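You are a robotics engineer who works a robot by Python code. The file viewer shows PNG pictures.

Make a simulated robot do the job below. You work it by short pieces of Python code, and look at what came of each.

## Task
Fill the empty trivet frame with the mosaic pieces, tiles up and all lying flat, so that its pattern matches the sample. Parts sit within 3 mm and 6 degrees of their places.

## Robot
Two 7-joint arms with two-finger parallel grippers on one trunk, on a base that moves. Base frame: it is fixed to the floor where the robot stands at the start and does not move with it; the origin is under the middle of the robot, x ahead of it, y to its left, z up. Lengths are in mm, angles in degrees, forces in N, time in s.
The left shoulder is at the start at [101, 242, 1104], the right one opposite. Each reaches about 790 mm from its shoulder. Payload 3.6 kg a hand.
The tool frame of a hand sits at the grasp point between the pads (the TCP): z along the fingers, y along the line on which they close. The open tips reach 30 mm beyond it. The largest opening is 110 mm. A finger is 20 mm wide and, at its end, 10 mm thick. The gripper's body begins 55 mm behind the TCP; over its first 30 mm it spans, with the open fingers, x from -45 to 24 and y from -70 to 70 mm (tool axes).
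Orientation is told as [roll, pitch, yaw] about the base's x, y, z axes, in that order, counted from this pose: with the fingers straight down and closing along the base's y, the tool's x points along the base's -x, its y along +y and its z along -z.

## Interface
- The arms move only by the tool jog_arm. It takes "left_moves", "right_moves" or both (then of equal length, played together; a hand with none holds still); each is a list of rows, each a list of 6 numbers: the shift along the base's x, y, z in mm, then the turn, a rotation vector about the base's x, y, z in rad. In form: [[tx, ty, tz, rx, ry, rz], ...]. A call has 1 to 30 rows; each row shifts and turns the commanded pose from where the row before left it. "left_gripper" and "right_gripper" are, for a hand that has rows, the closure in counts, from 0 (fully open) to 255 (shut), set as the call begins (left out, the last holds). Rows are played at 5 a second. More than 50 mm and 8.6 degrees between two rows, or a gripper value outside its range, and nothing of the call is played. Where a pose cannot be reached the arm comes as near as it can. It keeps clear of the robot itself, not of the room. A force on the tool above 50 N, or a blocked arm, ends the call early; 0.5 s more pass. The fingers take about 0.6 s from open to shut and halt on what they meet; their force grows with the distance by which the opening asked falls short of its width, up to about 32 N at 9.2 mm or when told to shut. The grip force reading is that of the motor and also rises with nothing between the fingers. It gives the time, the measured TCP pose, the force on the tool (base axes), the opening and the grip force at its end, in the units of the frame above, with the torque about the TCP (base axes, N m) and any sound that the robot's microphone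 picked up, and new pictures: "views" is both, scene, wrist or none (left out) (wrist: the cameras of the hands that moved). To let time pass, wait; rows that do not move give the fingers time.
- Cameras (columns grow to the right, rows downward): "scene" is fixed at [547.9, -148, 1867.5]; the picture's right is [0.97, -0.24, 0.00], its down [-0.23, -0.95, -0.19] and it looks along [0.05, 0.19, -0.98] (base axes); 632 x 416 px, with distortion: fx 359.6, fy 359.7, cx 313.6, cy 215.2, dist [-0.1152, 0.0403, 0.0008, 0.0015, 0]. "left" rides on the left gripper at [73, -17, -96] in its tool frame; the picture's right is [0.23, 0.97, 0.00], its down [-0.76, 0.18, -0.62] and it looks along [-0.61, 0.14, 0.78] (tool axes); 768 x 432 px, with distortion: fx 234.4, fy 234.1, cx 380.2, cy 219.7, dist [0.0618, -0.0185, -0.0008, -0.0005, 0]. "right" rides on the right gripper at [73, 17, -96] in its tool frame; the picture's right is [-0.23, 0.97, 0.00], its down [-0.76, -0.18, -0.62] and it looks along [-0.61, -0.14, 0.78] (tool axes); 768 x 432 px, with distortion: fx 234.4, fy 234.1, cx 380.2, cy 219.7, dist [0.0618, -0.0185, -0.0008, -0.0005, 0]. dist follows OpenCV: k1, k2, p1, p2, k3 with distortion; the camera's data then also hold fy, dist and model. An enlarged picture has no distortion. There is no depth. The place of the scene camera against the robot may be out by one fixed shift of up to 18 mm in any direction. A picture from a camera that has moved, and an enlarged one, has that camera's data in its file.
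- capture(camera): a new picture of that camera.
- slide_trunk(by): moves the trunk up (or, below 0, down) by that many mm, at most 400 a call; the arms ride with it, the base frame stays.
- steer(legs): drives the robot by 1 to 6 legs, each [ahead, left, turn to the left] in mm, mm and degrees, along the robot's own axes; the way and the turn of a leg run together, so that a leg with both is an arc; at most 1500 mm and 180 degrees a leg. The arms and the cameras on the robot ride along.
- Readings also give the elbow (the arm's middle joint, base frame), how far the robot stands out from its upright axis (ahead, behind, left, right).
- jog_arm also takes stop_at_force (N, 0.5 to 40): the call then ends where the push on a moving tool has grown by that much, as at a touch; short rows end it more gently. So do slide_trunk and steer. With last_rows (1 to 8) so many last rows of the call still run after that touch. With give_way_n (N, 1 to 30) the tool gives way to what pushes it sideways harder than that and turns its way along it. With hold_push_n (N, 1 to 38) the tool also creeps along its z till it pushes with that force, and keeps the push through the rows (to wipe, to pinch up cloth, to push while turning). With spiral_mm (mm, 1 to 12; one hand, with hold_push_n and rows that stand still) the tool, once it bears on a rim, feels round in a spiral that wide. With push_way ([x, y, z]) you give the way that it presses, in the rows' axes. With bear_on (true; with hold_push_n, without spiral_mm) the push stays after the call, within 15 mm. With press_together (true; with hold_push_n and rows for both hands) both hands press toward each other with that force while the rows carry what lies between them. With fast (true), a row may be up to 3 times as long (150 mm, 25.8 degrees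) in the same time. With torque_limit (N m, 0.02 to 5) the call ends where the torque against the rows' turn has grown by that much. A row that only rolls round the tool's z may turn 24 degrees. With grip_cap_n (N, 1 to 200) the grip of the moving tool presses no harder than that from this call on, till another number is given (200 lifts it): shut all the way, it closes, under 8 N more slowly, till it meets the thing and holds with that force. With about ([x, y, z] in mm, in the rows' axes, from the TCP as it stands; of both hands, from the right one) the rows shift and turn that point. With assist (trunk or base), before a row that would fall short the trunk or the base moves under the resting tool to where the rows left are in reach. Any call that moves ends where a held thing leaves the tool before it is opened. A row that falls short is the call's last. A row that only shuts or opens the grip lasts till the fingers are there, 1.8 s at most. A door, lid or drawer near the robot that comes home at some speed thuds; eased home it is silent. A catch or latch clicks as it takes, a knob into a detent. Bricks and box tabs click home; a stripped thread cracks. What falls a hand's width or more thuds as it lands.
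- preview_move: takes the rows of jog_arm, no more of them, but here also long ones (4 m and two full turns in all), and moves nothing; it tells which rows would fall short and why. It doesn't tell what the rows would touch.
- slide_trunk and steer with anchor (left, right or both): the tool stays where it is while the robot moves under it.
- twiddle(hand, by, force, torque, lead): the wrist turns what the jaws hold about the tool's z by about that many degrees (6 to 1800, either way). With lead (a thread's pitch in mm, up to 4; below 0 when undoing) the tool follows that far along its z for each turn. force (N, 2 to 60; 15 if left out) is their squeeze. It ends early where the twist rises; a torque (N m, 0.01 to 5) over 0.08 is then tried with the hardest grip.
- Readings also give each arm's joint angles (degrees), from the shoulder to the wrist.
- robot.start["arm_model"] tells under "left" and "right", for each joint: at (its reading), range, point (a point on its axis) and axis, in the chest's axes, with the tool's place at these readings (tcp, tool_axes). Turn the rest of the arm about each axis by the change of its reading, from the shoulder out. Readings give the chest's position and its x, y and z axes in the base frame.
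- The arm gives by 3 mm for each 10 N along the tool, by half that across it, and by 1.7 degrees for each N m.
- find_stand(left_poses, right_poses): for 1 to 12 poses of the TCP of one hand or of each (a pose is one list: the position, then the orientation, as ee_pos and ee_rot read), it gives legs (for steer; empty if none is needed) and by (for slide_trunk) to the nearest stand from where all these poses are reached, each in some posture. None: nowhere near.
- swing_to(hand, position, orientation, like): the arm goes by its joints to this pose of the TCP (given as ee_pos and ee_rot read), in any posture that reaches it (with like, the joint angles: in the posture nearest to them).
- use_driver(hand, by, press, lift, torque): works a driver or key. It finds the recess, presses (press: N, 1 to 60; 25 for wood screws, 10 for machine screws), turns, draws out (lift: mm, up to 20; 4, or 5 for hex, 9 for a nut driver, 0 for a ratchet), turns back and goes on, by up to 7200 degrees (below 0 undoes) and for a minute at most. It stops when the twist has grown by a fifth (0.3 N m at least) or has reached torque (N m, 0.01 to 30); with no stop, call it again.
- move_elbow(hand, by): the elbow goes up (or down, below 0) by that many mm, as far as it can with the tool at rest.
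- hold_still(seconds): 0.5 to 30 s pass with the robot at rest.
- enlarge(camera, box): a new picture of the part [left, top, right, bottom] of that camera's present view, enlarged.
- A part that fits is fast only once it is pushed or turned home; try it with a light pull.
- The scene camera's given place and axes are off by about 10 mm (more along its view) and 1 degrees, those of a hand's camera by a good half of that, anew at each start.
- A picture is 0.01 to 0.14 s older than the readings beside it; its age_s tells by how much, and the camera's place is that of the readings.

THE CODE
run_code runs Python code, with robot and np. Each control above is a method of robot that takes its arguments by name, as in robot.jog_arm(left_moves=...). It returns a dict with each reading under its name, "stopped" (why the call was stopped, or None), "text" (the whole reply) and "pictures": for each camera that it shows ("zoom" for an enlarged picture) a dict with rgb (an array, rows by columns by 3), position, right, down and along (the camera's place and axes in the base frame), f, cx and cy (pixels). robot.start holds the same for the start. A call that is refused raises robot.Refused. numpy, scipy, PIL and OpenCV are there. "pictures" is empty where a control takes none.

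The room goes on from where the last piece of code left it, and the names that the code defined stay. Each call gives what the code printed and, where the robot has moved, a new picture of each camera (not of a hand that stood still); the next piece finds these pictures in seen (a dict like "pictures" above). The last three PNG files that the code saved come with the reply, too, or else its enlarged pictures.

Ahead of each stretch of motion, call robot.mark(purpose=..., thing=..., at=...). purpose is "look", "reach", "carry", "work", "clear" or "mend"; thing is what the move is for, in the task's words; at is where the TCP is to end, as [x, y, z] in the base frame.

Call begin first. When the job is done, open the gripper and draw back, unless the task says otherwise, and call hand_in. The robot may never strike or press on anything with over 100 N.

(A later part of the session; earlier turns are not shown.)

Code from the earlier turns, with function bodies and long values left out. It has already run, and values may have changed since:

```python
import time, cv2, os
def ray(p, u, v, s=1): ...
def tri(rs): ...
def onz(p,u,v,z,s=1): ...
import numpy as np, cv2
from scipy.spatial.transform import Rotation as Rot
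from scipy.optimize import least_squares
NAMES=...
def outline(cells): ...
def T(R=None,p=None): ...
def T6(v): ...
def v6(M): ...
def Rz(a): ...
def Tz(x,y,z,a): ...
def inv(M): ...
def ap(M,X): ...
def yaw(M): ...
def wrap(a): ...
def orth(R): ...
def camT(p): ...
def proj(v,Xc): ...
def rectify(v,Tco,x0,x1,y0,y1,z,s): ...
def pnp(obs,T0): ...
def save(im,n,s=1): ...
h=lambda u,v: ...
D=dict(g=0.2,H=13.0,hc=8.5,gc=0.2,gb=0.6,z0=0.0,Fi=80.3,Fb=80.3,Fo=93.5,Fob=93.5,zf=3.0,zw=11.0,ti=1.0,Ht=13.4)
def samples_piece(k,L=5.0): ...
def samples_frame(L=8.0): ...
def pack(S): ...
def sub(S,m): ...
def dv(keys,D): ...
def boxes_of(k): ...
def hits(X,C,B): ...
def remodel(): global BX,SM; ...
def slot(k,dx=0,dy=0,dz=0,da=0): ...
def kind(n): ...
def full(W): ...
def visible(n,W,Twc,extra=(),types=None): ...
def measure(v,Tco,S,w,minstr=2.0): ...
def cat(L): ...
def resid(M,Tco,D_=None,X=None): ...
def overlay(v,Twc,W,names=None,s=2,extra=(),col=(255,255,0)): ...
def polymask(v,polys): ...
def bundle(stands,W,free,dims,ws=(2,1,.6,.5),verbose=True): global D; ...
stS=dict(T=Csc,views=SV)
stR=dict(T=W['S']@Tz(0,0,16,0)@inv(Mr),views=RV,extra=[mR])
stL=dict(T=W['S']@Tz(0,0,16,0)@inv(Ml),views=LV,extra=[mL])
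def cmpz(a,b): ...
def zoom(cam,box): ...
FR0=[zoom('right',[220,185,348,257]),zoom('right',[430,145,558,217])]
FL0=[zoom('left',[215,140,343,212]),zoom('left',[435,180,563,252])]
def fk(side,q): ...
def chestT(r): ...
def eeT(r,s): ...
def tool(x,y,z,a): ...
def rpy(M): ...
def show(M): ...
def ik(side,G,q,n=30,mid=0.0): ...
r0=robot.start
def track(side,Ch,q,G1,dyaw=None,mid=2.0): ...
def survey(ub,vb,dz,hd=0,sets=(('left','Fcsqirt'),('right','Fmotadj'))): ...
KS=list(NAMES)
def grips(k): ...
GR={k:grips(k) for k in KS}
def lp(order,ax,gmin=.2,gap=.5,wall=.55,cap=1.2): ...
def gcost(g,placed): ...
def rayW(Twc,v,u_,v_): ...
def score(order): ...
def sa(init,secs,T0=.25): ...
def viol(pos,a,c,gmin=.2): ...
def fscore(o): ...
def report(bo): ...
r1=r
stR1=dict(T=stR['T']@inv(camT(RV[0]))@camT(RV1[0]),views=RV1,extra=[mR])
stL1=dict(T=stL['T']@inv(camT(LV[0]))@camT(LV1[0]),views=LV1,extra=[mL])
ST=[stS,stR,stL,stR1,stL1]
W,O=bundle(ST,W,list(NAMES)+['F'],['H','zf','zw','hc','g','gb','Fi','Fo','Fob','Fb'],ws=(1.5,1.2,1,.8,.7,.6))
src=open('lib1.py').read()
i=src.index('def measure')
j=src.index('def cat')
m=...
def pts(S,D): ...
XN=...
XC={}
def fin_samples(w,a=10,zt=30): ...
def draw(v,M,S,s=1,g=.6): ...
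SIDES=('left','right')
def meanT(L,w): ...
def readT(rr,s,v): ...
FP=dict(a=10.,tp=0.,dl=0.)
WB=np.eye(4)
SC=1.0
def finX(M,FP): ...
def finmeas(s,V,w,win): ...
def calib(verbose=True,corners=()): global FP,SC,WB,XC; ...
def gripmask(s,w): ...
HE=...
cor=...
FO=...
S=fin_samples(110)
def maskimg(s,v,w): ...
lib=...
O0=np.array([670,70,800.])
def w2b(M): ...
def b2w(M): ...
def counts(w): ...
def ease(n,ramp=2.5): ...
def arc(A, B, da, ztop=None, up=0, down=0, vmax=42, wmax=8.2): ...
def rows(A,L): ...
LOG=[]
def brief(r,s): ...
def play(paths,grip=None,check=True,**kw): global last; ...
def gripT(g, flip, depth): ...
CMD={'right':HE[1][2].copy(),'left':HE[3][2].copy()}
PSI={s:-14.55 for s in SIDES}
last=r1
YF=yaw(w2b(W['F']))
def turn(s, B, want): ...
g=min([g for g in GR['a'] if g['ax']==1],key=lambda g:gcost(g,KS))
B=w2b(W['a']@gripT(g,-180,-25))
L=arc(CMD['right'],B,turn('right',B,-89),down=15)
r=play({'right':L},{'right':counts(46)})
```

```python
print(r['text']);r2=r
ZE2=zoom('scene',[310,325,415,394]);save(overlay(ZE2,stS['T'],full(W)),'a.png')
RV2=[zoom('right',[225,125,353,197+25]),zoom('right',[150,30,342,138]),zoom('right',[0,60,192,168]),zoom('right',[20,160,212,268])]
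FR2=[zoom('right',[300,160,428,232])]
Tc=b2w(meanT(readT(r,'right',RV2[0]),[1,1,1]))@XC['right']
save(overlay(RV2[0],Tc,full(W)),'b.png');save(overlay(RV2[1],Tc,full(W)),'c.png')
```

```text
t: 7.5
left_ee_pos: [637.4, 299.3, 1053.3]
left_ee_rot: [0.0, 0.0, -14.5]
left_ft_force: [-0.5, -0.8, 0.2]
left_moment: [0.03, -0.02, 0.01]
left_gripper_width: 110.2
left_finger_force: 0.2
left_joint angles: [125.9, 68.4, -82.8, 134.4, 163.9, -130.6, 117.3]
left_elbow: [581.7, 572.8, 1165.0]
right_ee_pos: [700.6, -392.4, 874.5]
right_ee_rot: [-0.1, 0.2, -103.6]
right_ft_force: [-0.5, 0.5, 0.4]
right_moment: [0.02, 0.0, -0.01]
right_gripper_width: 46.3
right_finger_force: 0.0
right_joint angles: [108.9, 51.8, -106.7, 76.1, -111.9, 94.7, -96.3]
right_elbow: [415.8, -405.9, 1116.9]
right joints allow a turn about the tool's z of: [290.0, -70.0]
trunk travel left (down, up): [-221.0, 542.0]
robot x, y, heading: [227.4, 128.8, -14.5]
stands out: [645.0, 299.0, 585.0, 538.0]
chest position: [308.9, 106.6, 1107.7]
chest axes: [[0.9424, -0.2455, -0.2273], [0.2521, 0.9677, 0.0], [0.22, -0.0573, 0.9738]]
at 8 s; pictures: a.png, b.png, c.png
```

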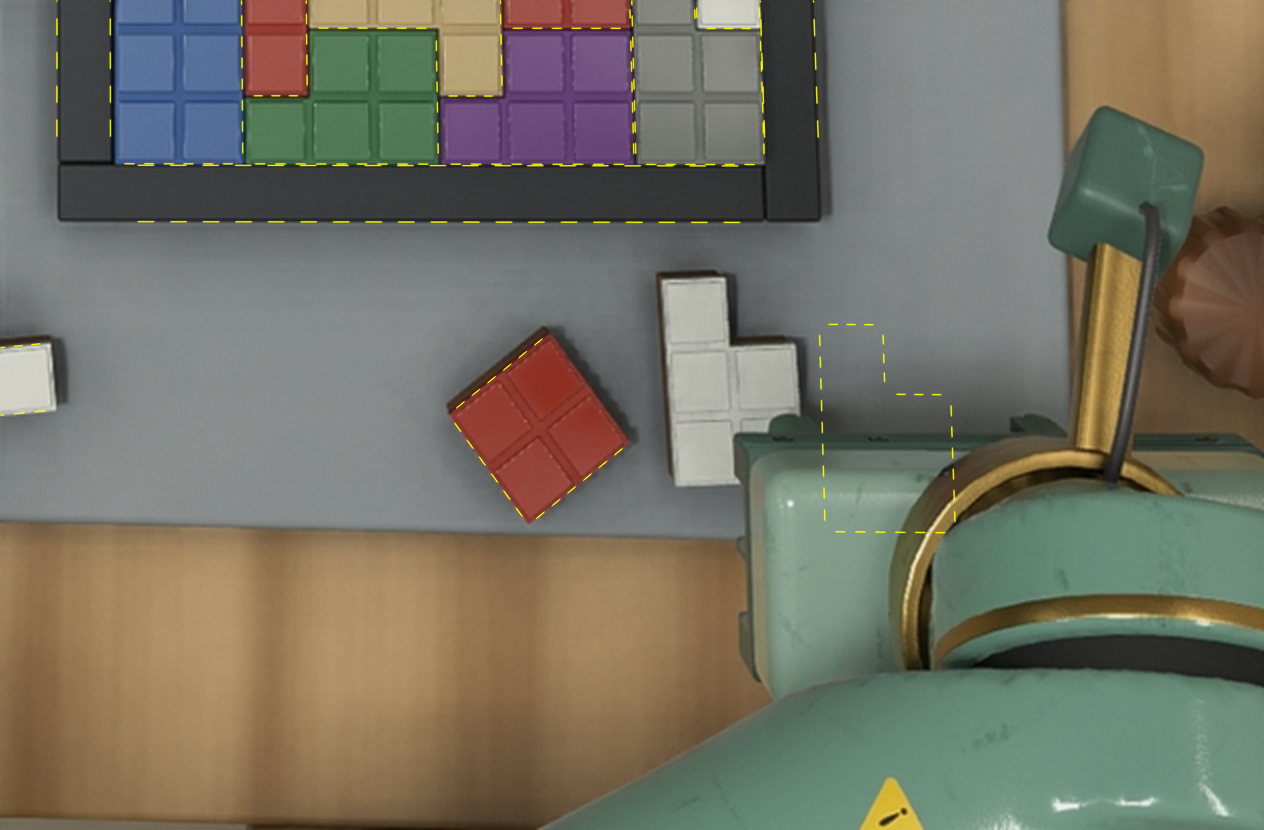

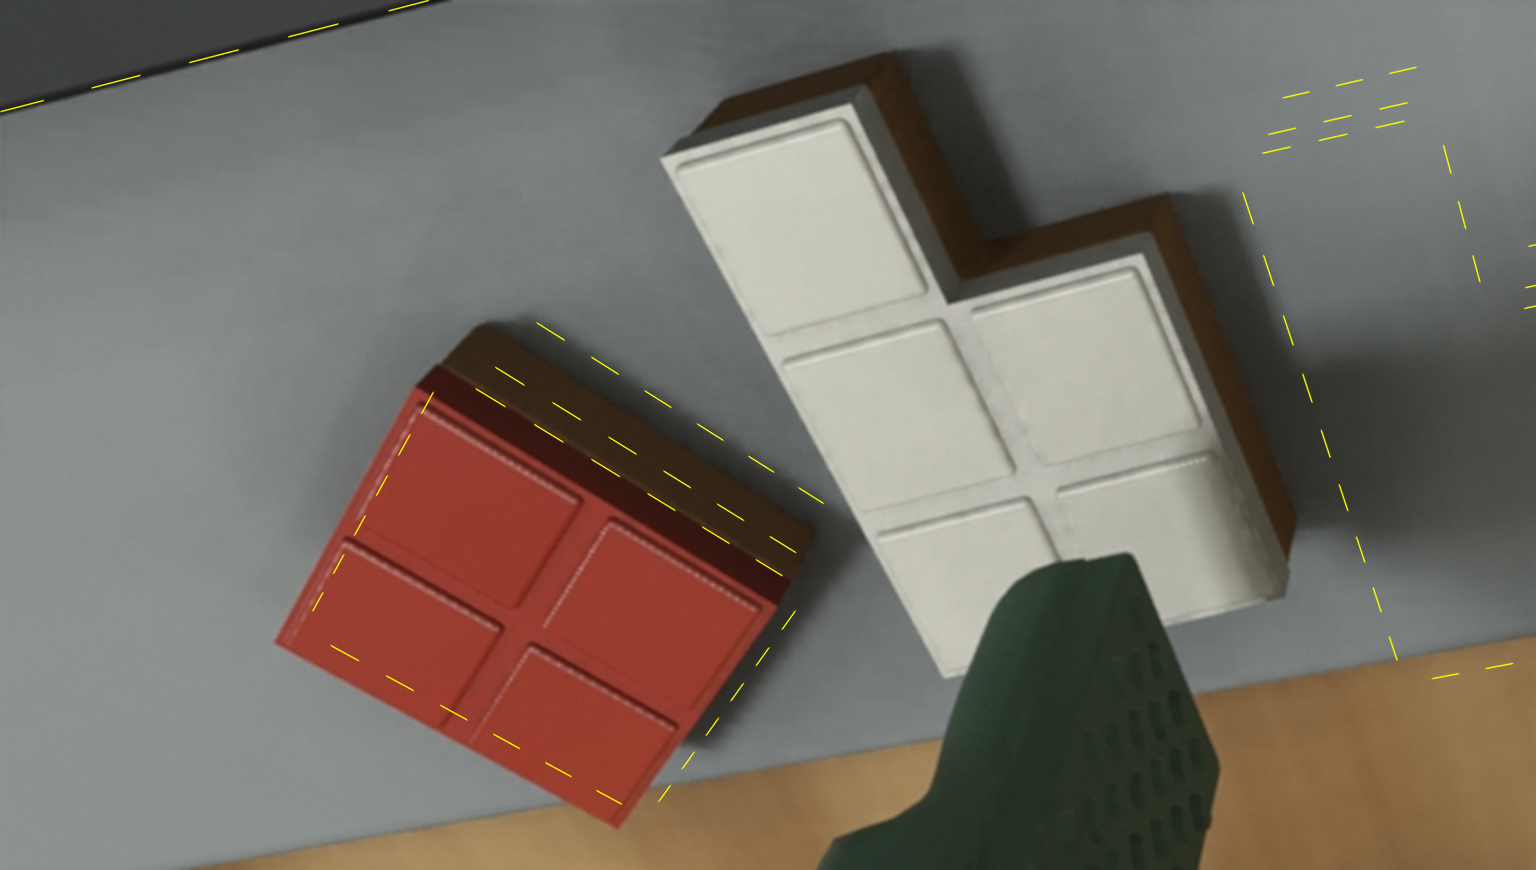

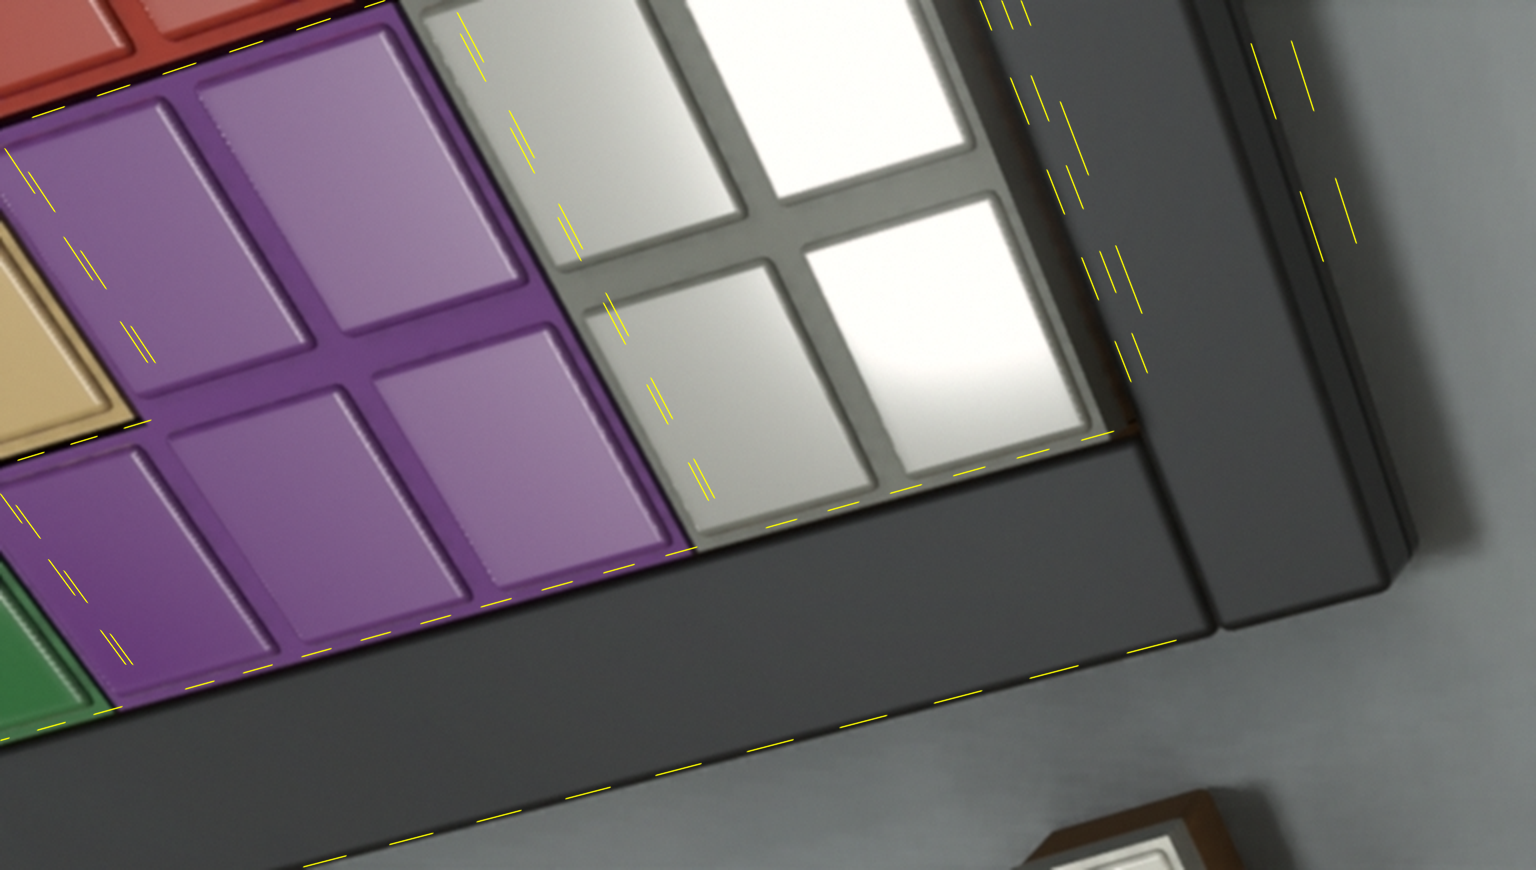

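```python
lib=r'''
def collect(s,WF,w,names=None):
    O=[]
    for n in names or WF:
        if n in s.get('skip',()):continue
        c=ap(inv(s['T']),WF[n][:3,3])
        if kind(n)!='F' and not any(c[2]>30 and np.all(np.abs(proj(v,c)-np.array(v['rgb'].shape[1::-1])/2)<np.array(v['rgb'].shape[1::-1])/2+60*v['f']/c[2]) for v in s['views']):continue
        S=visible(n,WF,s['T'],s.get('extra',()))
        if n[0]=='S' and len(n)==2:
            X=ap(slot(n[1]),pts(S,D));edge=(np.abs(X[:,:2]).max(1)>79)
            if c[2]/s['views'][0]['f']>.2:S['ik']=np.where(edge,S['ik'],'z0')
            S=sub(S,S['ty']==0)
        if not len(S['L']):continue
        M=cat([measure(v,inv(s['T'])@WF[n],S,w) for v in s['views']])
        if len(M['L']):O.append((n,M))
    return O
def bundle(stands,W,free,dims,ws=(2,1,.6,.5),verbose=True):
    W=dict(W);global D
    for w in ws:
        WF=full(W);O=[(si,n,M) for si,s in enumerate(stands) for n,M in collect(s,WF,w)]
        def unpack(x):
            Ts=[s['T']@T6(x[6*i:6*i+6]*[1,1,1,.002,.002,.002]) for i,s in enumerate(stands)];o=6*len(stands);W2=dict(W)
            for i,n in enumerate(free):W2[n]=W[n]@Tz(x[o+3*i],x[o+3*i+1],0,x[o+3*i+2])
            o+=3*len(free);D2=dict(D)
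            for i,n in enumerate(dims):D2[n]=D[n]+x[o+i]
            return Ts,W2,D2
        X0=[pts(M,D) for _,_,M in O]
        def f(x):
            Ts,W2,D2=unpack(x);WF=full(W2);Ti=[inv(t) for t in Ts];same=D2==D
            return np.concatenate([resid(M,Ti[si]@WF[n],D2,X if same else None) for (si,n,M),X in zip(O,X0)])
        N=6*len(stands)+3*len(free)+len(dims);x=np.zeros(N);r0=f(x);J=np.array([(f(e*.01)-r0)/.01 for e in np.eye(N)]).T
        w0=np.concatenate([.13/(.04+(M['dep']/M['f'])**2) for _,_,M in O])
        for it in range(8):
            r=r0+J@x;wt=w0/(1+(r/max(w/5,.1))**2);x=-np.linalg.solve((J.T*wt)@J+1e-4*np.eye(N),(J.T*wt)@r0)
        r=f(x);Ts,W,D=unpack(x)
        if dims:remodel()
        for s,t in zip(stands,Ts):s['T']=t
        if verbose and(verbose>1 or w==ws[-1]):print(w,len(r),np.median(np.abs(r)).round(3),{k:round(float(D[k]),2) for k in dims})
    return W,O
SBOX=[[295,105,400,174],[295,140,400,209],[297,172,402,241],[295,215,400,284],[285,270,390,339],[288,315,393,384]]
'''
open('lib6.py','w').write(lib); exec(lib)
for s in ST:s['skip']={'a'}
W['a']=T(None,Rz(-14.6)@[-36,11.5,0])@W['a']
stS2=dict(T=stS['T'].copy(),views=[zoom('scene',b) for b in SBOX])
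W2,O=bundle([stS2],W,KS+['F'],[],ws=(2,1,.7))
print({k:np.linalg.norm(W2[k][:2,3]-W[k][:2,3]).round(1).item() for k in W});print({n:len(M['L']) for _,n,M in O if len(n)==1})
W['a']=W2['a']
stR2=dict(T=Tc,views=RV2,extra=[gripmask('right',46.3)])
_=bundle([stR2],W,[],[],ws=(4,3,3,2,2,1.5,1,.7))
ST+=[stS2,stR2]
W,O=bundle(ST,W,KS+['F'],['H','zf','zw','hc','g','gb','Fi','Fo','Fob','Fb'],ws=(1,.8,.6,.5,.5),verbose=2)
HE=[(s,st['T'],meanT(readT(rr,s,st['views'][0]),[1,1,1])) for s,st,rr in(('right',stR,r0),('right',stR1,r1),('left',stL,r0),('left',stL1,r1),('right',stR2,r2))]
FO=FO[:2]+[('right',finmeas('right',FR2,46.3,.6))];calib()
for M in readT(r2,'right',RV2[0])+[w2b(stR2['T'])@inv(XC['right'])]:print(show(M)-show(CMD['right']))
S=fin_samples(46.3);S['X0']=S['X'];S['X']=finX(S,FP);save(draw(FR2[0],inv(XC['right']),S,2),'a.png')
save(overlay(RV2[0],stR2['T'],full(W)),'b.png');save(overlay(RV2[1],stR2['T'],full(W)),'c.png')
```

```text
0.7 2117 0.081 {}
{'S': 0.0, 'c': 0.7, 'p': 0.7, 's': 0.5, 'b': 0.7, 'u': 0.6, 'q': 0.7, 'h': 0.6, 'e': 0.5, 'i': 0.5, 'l': 0.4, 'r': 0.3, 'd': 0.3, 't': 0.2, 'n': 0.2, 'g': 1.5, 'j': 0.2, 'o': 0.1, 'k': 0.1, 'm': 0.1, 'f': 0.1, 'a': 1.8, 'F': 0.4}
{'S': 176, 'c': 41, 'p': 69, 's': 82, 'b': 58, 'u': 57, 'q': 54, 'h': 109, 'e': 118, 'i': 84, 'l': 90, 'r': 44, 'd': 105, 't': 21, 'n': 21, 'g': 27, 'j': 24, 'o': 15, 'k': 22, 'm': 30, 'f': 26, 'a': 26, 'F': 292}
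0.7 267 0.058 {}
1 12109 0.091 {'H': 12.85, 'zf': 4.83, 'zw': 13.24, 'hc': 8.99, 'g': 0.25, 'gb': 0.54, 'Fi': 80.7, 'Fo': 93.83, 'Fob': 93.63, 'Fb': 80.65}
0.8 12032 0.085 {'H': 12.83, 'zf': 4.81, 'zw': 13.25, 'hc': 8.97, 'g': 0.25, 'gb': 0.53, 'Fi': 80.69, 'Fo': 93.83, 'Fob': 93.6, 'Fb': 80.66}
0.6 12036 0.078 {'H': 12.83, 'zf': 4.82, 'zw': 13.13, 'hc': 8.99, 'g': 0.25, 'gb': 0.54, 'Fi': 80.7, 'Fo': 93.87, 'Fob': 93.59, 'Fb': 80.63}
0.5 11996 0.071 {'H': 12.82, 'zf': 4.77, 'zw': 13.0, 'hc': 8.99, 'g': 0.26, 'gb': 0.53, 'Fi': 80.71, 'Fo': 93.92, 'Fob': 93.58, 'Fb': 80.63}
0.5 11957 0.069 {'H': 12.83, 'zf': 4.74, 'zw': 12.94, 'hc': 9.0, 'g': 0.25, 'gb': 0.54, 'Fi': 80.73, 'Fo': 93.95, 'Fob': 93.59, 'Fb': 80.65}
left [ 73.7  -20.13 -99.69] [ 0.69 -0.61  0.44]
right [  77.29   23.85 -100.37] [ 0.06  0.13 -0.26]
WB [-3.43  7.37  8.63  0.11] scale 1.0032 {'a': np.float64(9.76069288954827), 'tp': np.float64(0.007800746353170049), 'dl': np.float64(0.7057649591859895)} 
sd [0.19 0.18 0.42 0.09 0.11 0.1  0.17 0.17 0.46 0.09 0.1  0.1  0.43 0.32 0.6  0.06 0.1  0.09 0.14 0.15]
right [-0.34  0.3   0.29  0.05  0.07 -0.04]
right [ 0.36  0.09 -0.4   0.03  0.05 -0.06]
left [-0.03 -0.47  0.14  0.02 -0.01 -0.07]
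left [-0.7  -0.12  0.05  0.06 -0.   -0.02]
right [ 0.73  0.17 -0.08 -0.16  0.08  0.05]
right 40 0.04
left 31 0.081
right 13 0.22
[-1.88  1.17 -0.62 -0.1   0.2   0.23]
[-0.75  0.18  0.03 -0.06  0.05  0.14]
[-1.45  0.63  0.47 -0.05  0.1   0.18]
[-0.63  0.83 -0.12 -0.11 -0.06  0.24]
at 8 s; pictures: a.png, b.png, c.png
```

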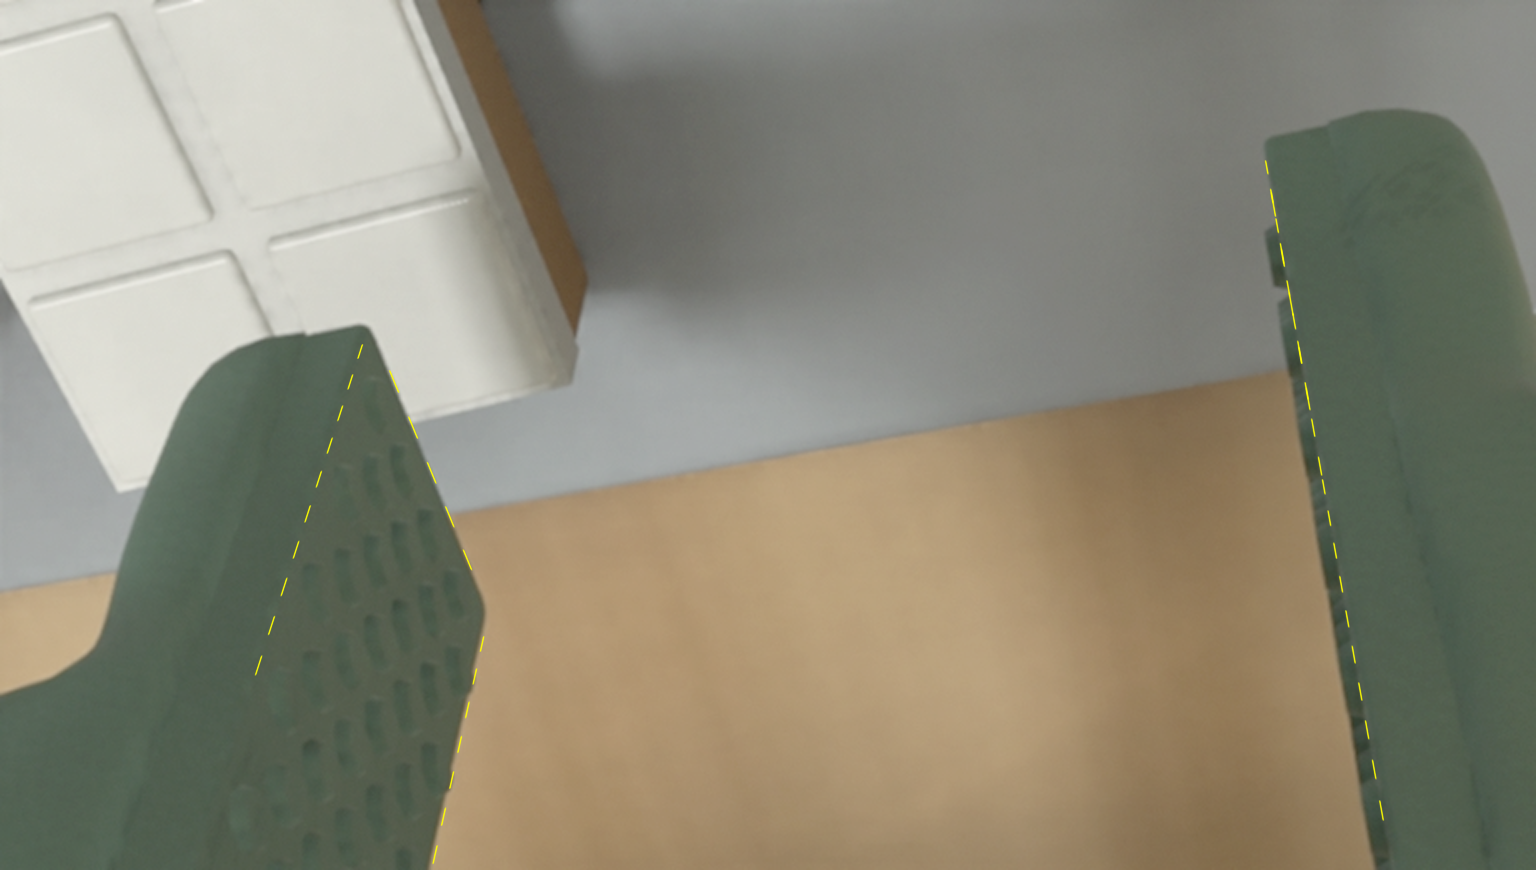

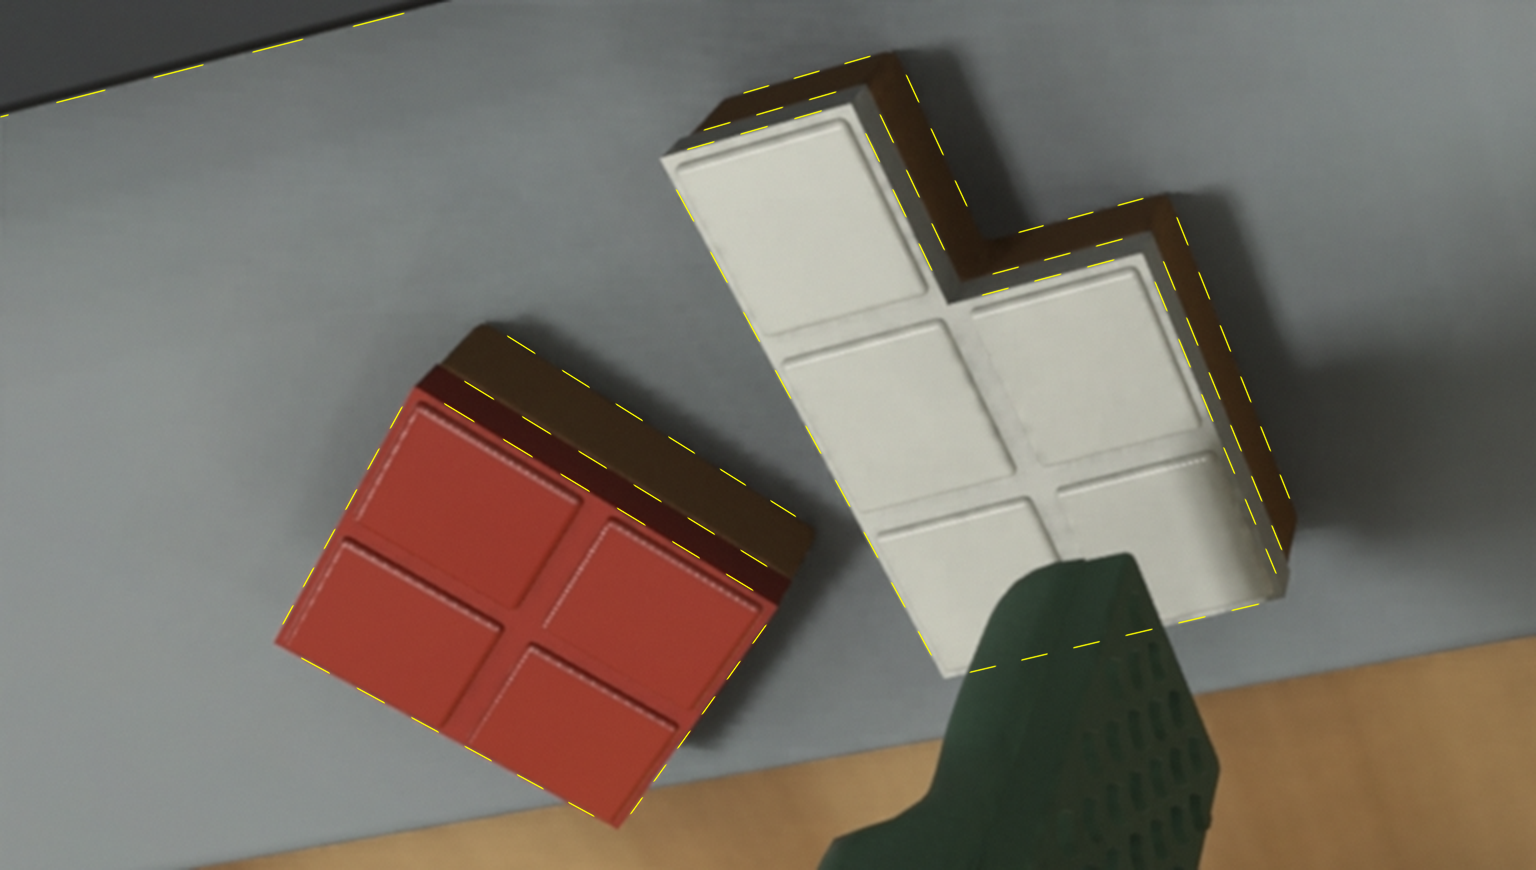

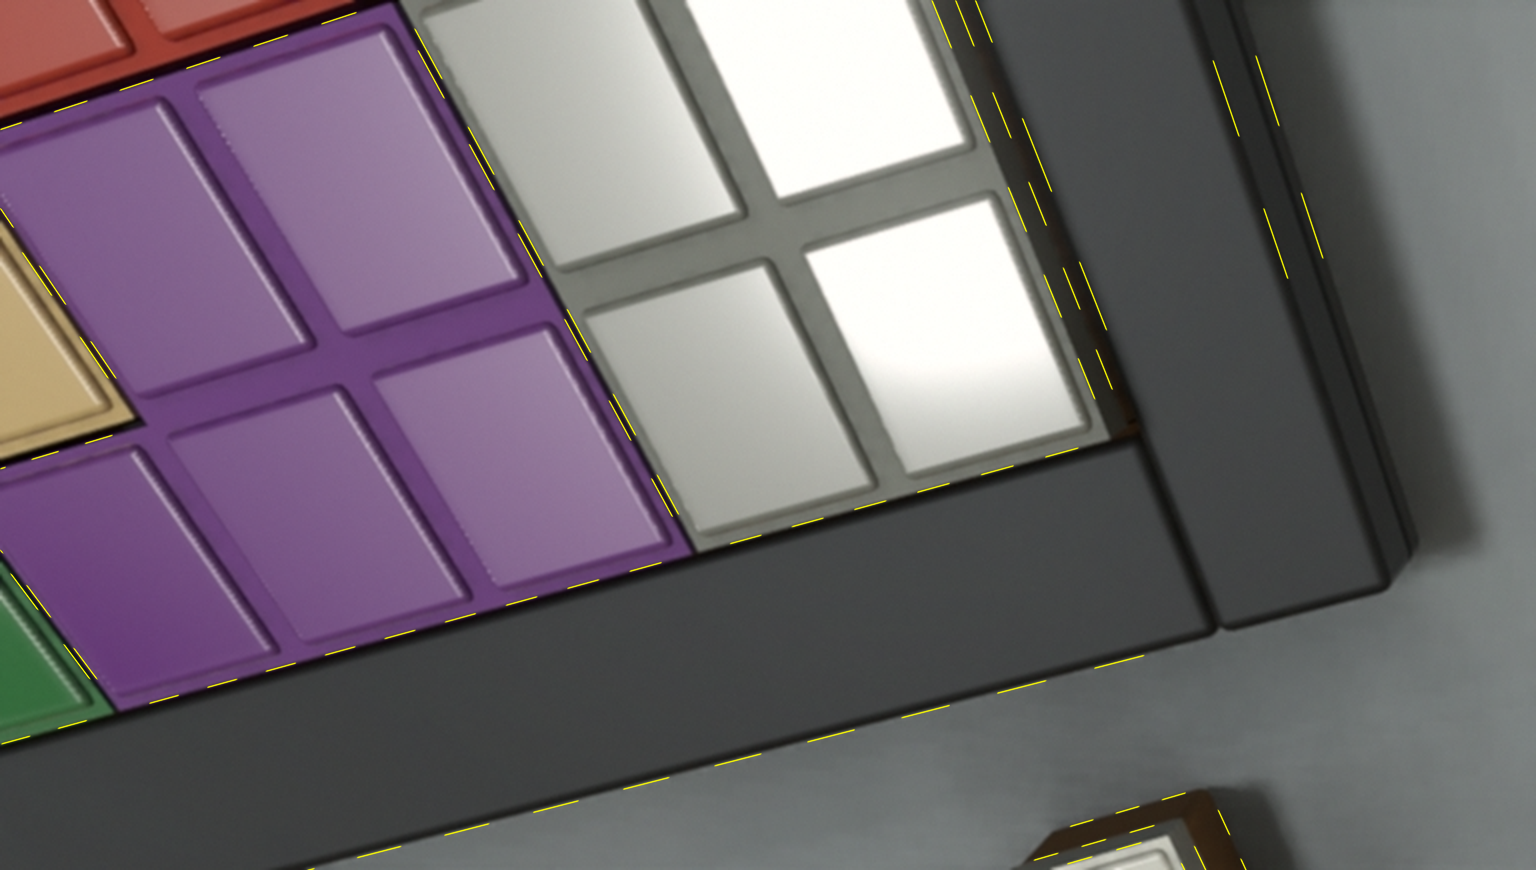

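```python
lib=r'''
D.update(rb=0.8,rc=0.5,Fi=80.5,Fo=94.0,gb=0.25,zs=0.0,om=0.0)
def samples_frame(L=8.0):
    S=[]
    for a in(0,90,180,270):
        R=Rz(a)[:2,:2];n=R@[1,0];t=R@[0,1]
        for s in np.arange(-72,73,L):
            for ik,zk,ty in(('Fi','zw',10),('Fi','zf',11),('Fo','zw',12),('Fo','z0',13)):
                S.append((s*t,n,t,L,ik,zk,ty))
    return pack(S)
def pts(S,D):
    if 'X' in S:return S['X']
    dn=dv(S['ik'],D);dz=dv(S['zk'],D)
    if 'cn' in S:
        r=np.where(S['ty']>=10,D['rb'],np.where(S['ty']==2,D['rc'],0));dn=dn+r*S['cn'];dz=dz+r*S['cz']+np.where(np.isin(S['ty'],(10,12))&(S['fac']>0),D['om'],0)
    return np.c_[S['p']+dn[:,None]*S['n'],dz]
def full(W):
    W=dict(W)
    if 'S' in W:
        for k in NAMES:W['S'+k]=W['S']@slot(k,dz=D['zs'])
    return W
def visible(n,W,Twc,extra=(),types=None):
    S=SM[kind(n)]
    if types is not None:S=sub(S,np.isin(S['ty'],types))
    X=pts(S,D);C=ap(inv(W[n]),Twc[:3,3]);sg=np.where(S['ty']>=12,1.,-1.);out=sg[:,None]*S['n']
    e=C-X;fac=(e[:,:2]*out).sum(1);l=np.hypot(fac,e[:,2]);fac=fac/l;ez=e[:,2]/l
    top=np.isin(S['ty'],[0,10,12]);ok=np.where(top,(fac>0.2)|(fac<0.0),fac>0.2)
    S=dict(S);S['fac']=fac;both=top&(fac>0)
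    S['cn']=sg*(np.where(both,.707,ez)-1);S['cz']=np.where(both,.707,-fac)+np.where(top,-1,1)
    X=X.copy();X[S['ty']==2,:2]+=out[S['ty']==2]*(D['gb']-D['g']);X[S['ty']==1,:2]+=out[S['ty']==1]*(D['gc']-D['g'])
    for s in(-.5,.5):
        Y=X+np.c_[out*0.05+s*S['L'][:,None]*S['t'],np.where(top,0.1,np.where(S['ty']==1,-1.5,0.05))];Yw=ap(W[n],Y)
        for m in W:
            if np.linalg.norm(W[m][:2,3]-W[n][:2,3])<(260 if 'F' in(kind(m),kind(n)) else 130):
                Mi=inv(W[m]);B=BX[kind(m)]
                if m!=n and W[m][2,3]-W[n][2,3]>6:B=B+np.array([[-1.5],[1.5]])
                ok&=~hits(ap(Mi,Yw),ap(Mi,Twc[:3,3]),B)
        for f in extra: ok&=~f(ap(inv(Twc),Yw))
    return sub(S,ok)
remodel()
'''
open('lib7.py','w').write(lib); exec(lib)
D['gc']=.25
t0=time.time()
W,O=bundle(ST,W,KS+['F'],['H','zf','zw','hc','g','gb','Fi','Fo','rb','rc','om'],ws=(1,.8,.6,.6,.5,.5),verbose=2);print(time.time()-t0)
WF=full(W)
for si,n,M in O:
    if n in 'FS' :
        r=resid(M,inv(ST[si]['T'])@WF[n]);o=[]
        for ty in(10,11,12,13):
            for a in((1,0),(0,1),(-1,0),(0,-1)):
                m=(M['ty']==ty)&(M['n']@a>.9)
                if m.sum()>3:o.append((ty,round(float(M['fac'][m].mean()),1),round(float(np.median(r[m])),2)))
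        print(si,n,o)
save(overlay(RV2[0],stR2['T'],full(W)),'b.png');save(overlay(RV2[1],stR2['T'],full(W)),'c.png');save(overlay(RV2[2],stR2['T'],full(W)),'a.png')
```

```text
1 11553 0.091 {'H': 12.79, 'zf': 4.53, 'zw': 13.22, 'hc': 8.85, 'g': 0.25, 'gb': 0.54, 'Fi': 80.67, 'Fo': 93.87, 'rb': 0.29, 'rc': -0.1, 'om': 0.05}
0.8 11505 0.09 {'H': 12.79, 'zf': 4.57, 'zw': 12.98, 'hc': 8.82, 'g': 0.25, 'gb': 0.57, 'Fi': 80.77, 'Fo': 93.83, 'rb': -0.07, 'rc': -0.22, 'om': 0.11}
0.6 11505 0.086 {'H': 12.47, 'zf': 4.54, 'zw': 12.33, 'hc': 8.53, 'g': 0.25, 'gb': 0.64, 'Fi': 80.8, 'Fo': 93.81, 'rb': -0.58, 'rc': -0.83, 'om': 0.41}
0.6 11509 0.085 {'H': 12.45, 'zf': 4.52, 'zw': 12.24, 'hc': 8.51, 'g': 0.26, 'gb': 0.64, 'Fi': 80.8, 'Fo': 93.82, 'rb': -0.61, 'rc': -0.86, 'om': 0.48}
0.5 11506 0.084 {'H': 12.42, 'zf': 4.5, 'zw': 12.16, 'hc': 8.49, 'g': 0.26, 'gb': 0.65, 'Fi': 80.81, 'Fo': 93.83, 'rb': -0.64, 'rc': -0.91, 'om': 0.52}
0.5 11494 0.084 {'H': 12.44, 'zf': 4.49, 'zw': 12.14, 'hc': 8.51, 'g': 0.26, 'gb': 0.65, 'Fi': 80.81, 'Fo': 93.84, 'rb': -0.64, 'rc': -0.89, 'om': 0.53}
27.519493341445923
0 S [(10, -0.0, 0.04), (12, -0.2, -0.14), (12, -0.0, -0.19), (12, -0.0, -0.12), (12, -0.1, -0.04)]
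0 F [(10, 0.3, 0.07), (10, -0.2, -0.39), (11, 0.3, 0.1), (12, -0.1, -0.34), (12, -0.3, -0.12), (12, -0.0, -0.05)]
1 S [(10, -0.1, -0.08), (10, -0.6, -0.03), (12, -0.8, 0.08), (12, 0.5, 0.06), (12, -0.5, 0.32), (13, 0.5, 0.03)]
1 F [(10, 0.7, 0.44), (10, -0.5, -0.14), (10, -0.3, -0.0), (11, 0.7, -0.02), (12, 0.5, 0.37), (12, 0.3, 0.01), (13, 0.5, 0.22), (13, 0.3, 0.32)]
2 S [(10, -0.7, 0.37), (10, -0.7, 0.43), (12, -0.9, 0.09), (12, 0.7, 0.42), (12, 0.7, 0.01), (12, -0.8, 0.01), (13, 0.6, 0.02), (13, 0.7, -0.04)]
2 F [(12, 0.7, 0.26), (12, -0.4, 0.16), (13, 0.7, 0.27)]
3 S [(10, -0.3, 0.01), (10, -0.2, -0.05), (12, -0.5, 0.03), (12, 0.3, 0.62), (12, -0.6, 0.1), (13, 0.3, 0.12)]
3 F [(10, 0.5, 0.21), (10, 0.5, 0.09), (10, -0.1, -0.0), (10, -0.1, -0.06), (11, 0.5, -0.03), (11, 0.5, -0.08), (12, -0.5, -0.05), (12, -0.5, -0.06)]
4 S [(10, -0.8, 0.32), (12, -0.7, 0.11), (12, 0.8, 0.09), (13, 0.8, -0.13)]
4 F [(10, 0.6, 0.22), (10, -0.3, -0.01), (10, -0.2, -0.06), (10, 0.6, 0.06), (11, 0.6, 0.01), (11, 0.6, 0.01), (12, -0.6, -0.03), (12, 0.3, -0.08), (12, 0.2, -0.02), (12, -0.7, -0.01), (13, 0.3, 0.09), (13, 0.2, 0.15)]
5 S [(10, -0.0, -0.18), (12, -0.2, -0.04), (12, -0.0, -0.14), (12, -0.0, -0.29), (12, -0.1, 0.01)]
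5 F [(10, 0.3, 0.05), (10, -0.2, -0.36), (11, 0.3, 0.09), (12, -0.1, -0.28), (12, -0.3, -0.14), (12, -0.0, -0.15)]
6 S [(12, -0.2, 0.08)]
at 8 s; pictures: b.png, c.png, a.png
```

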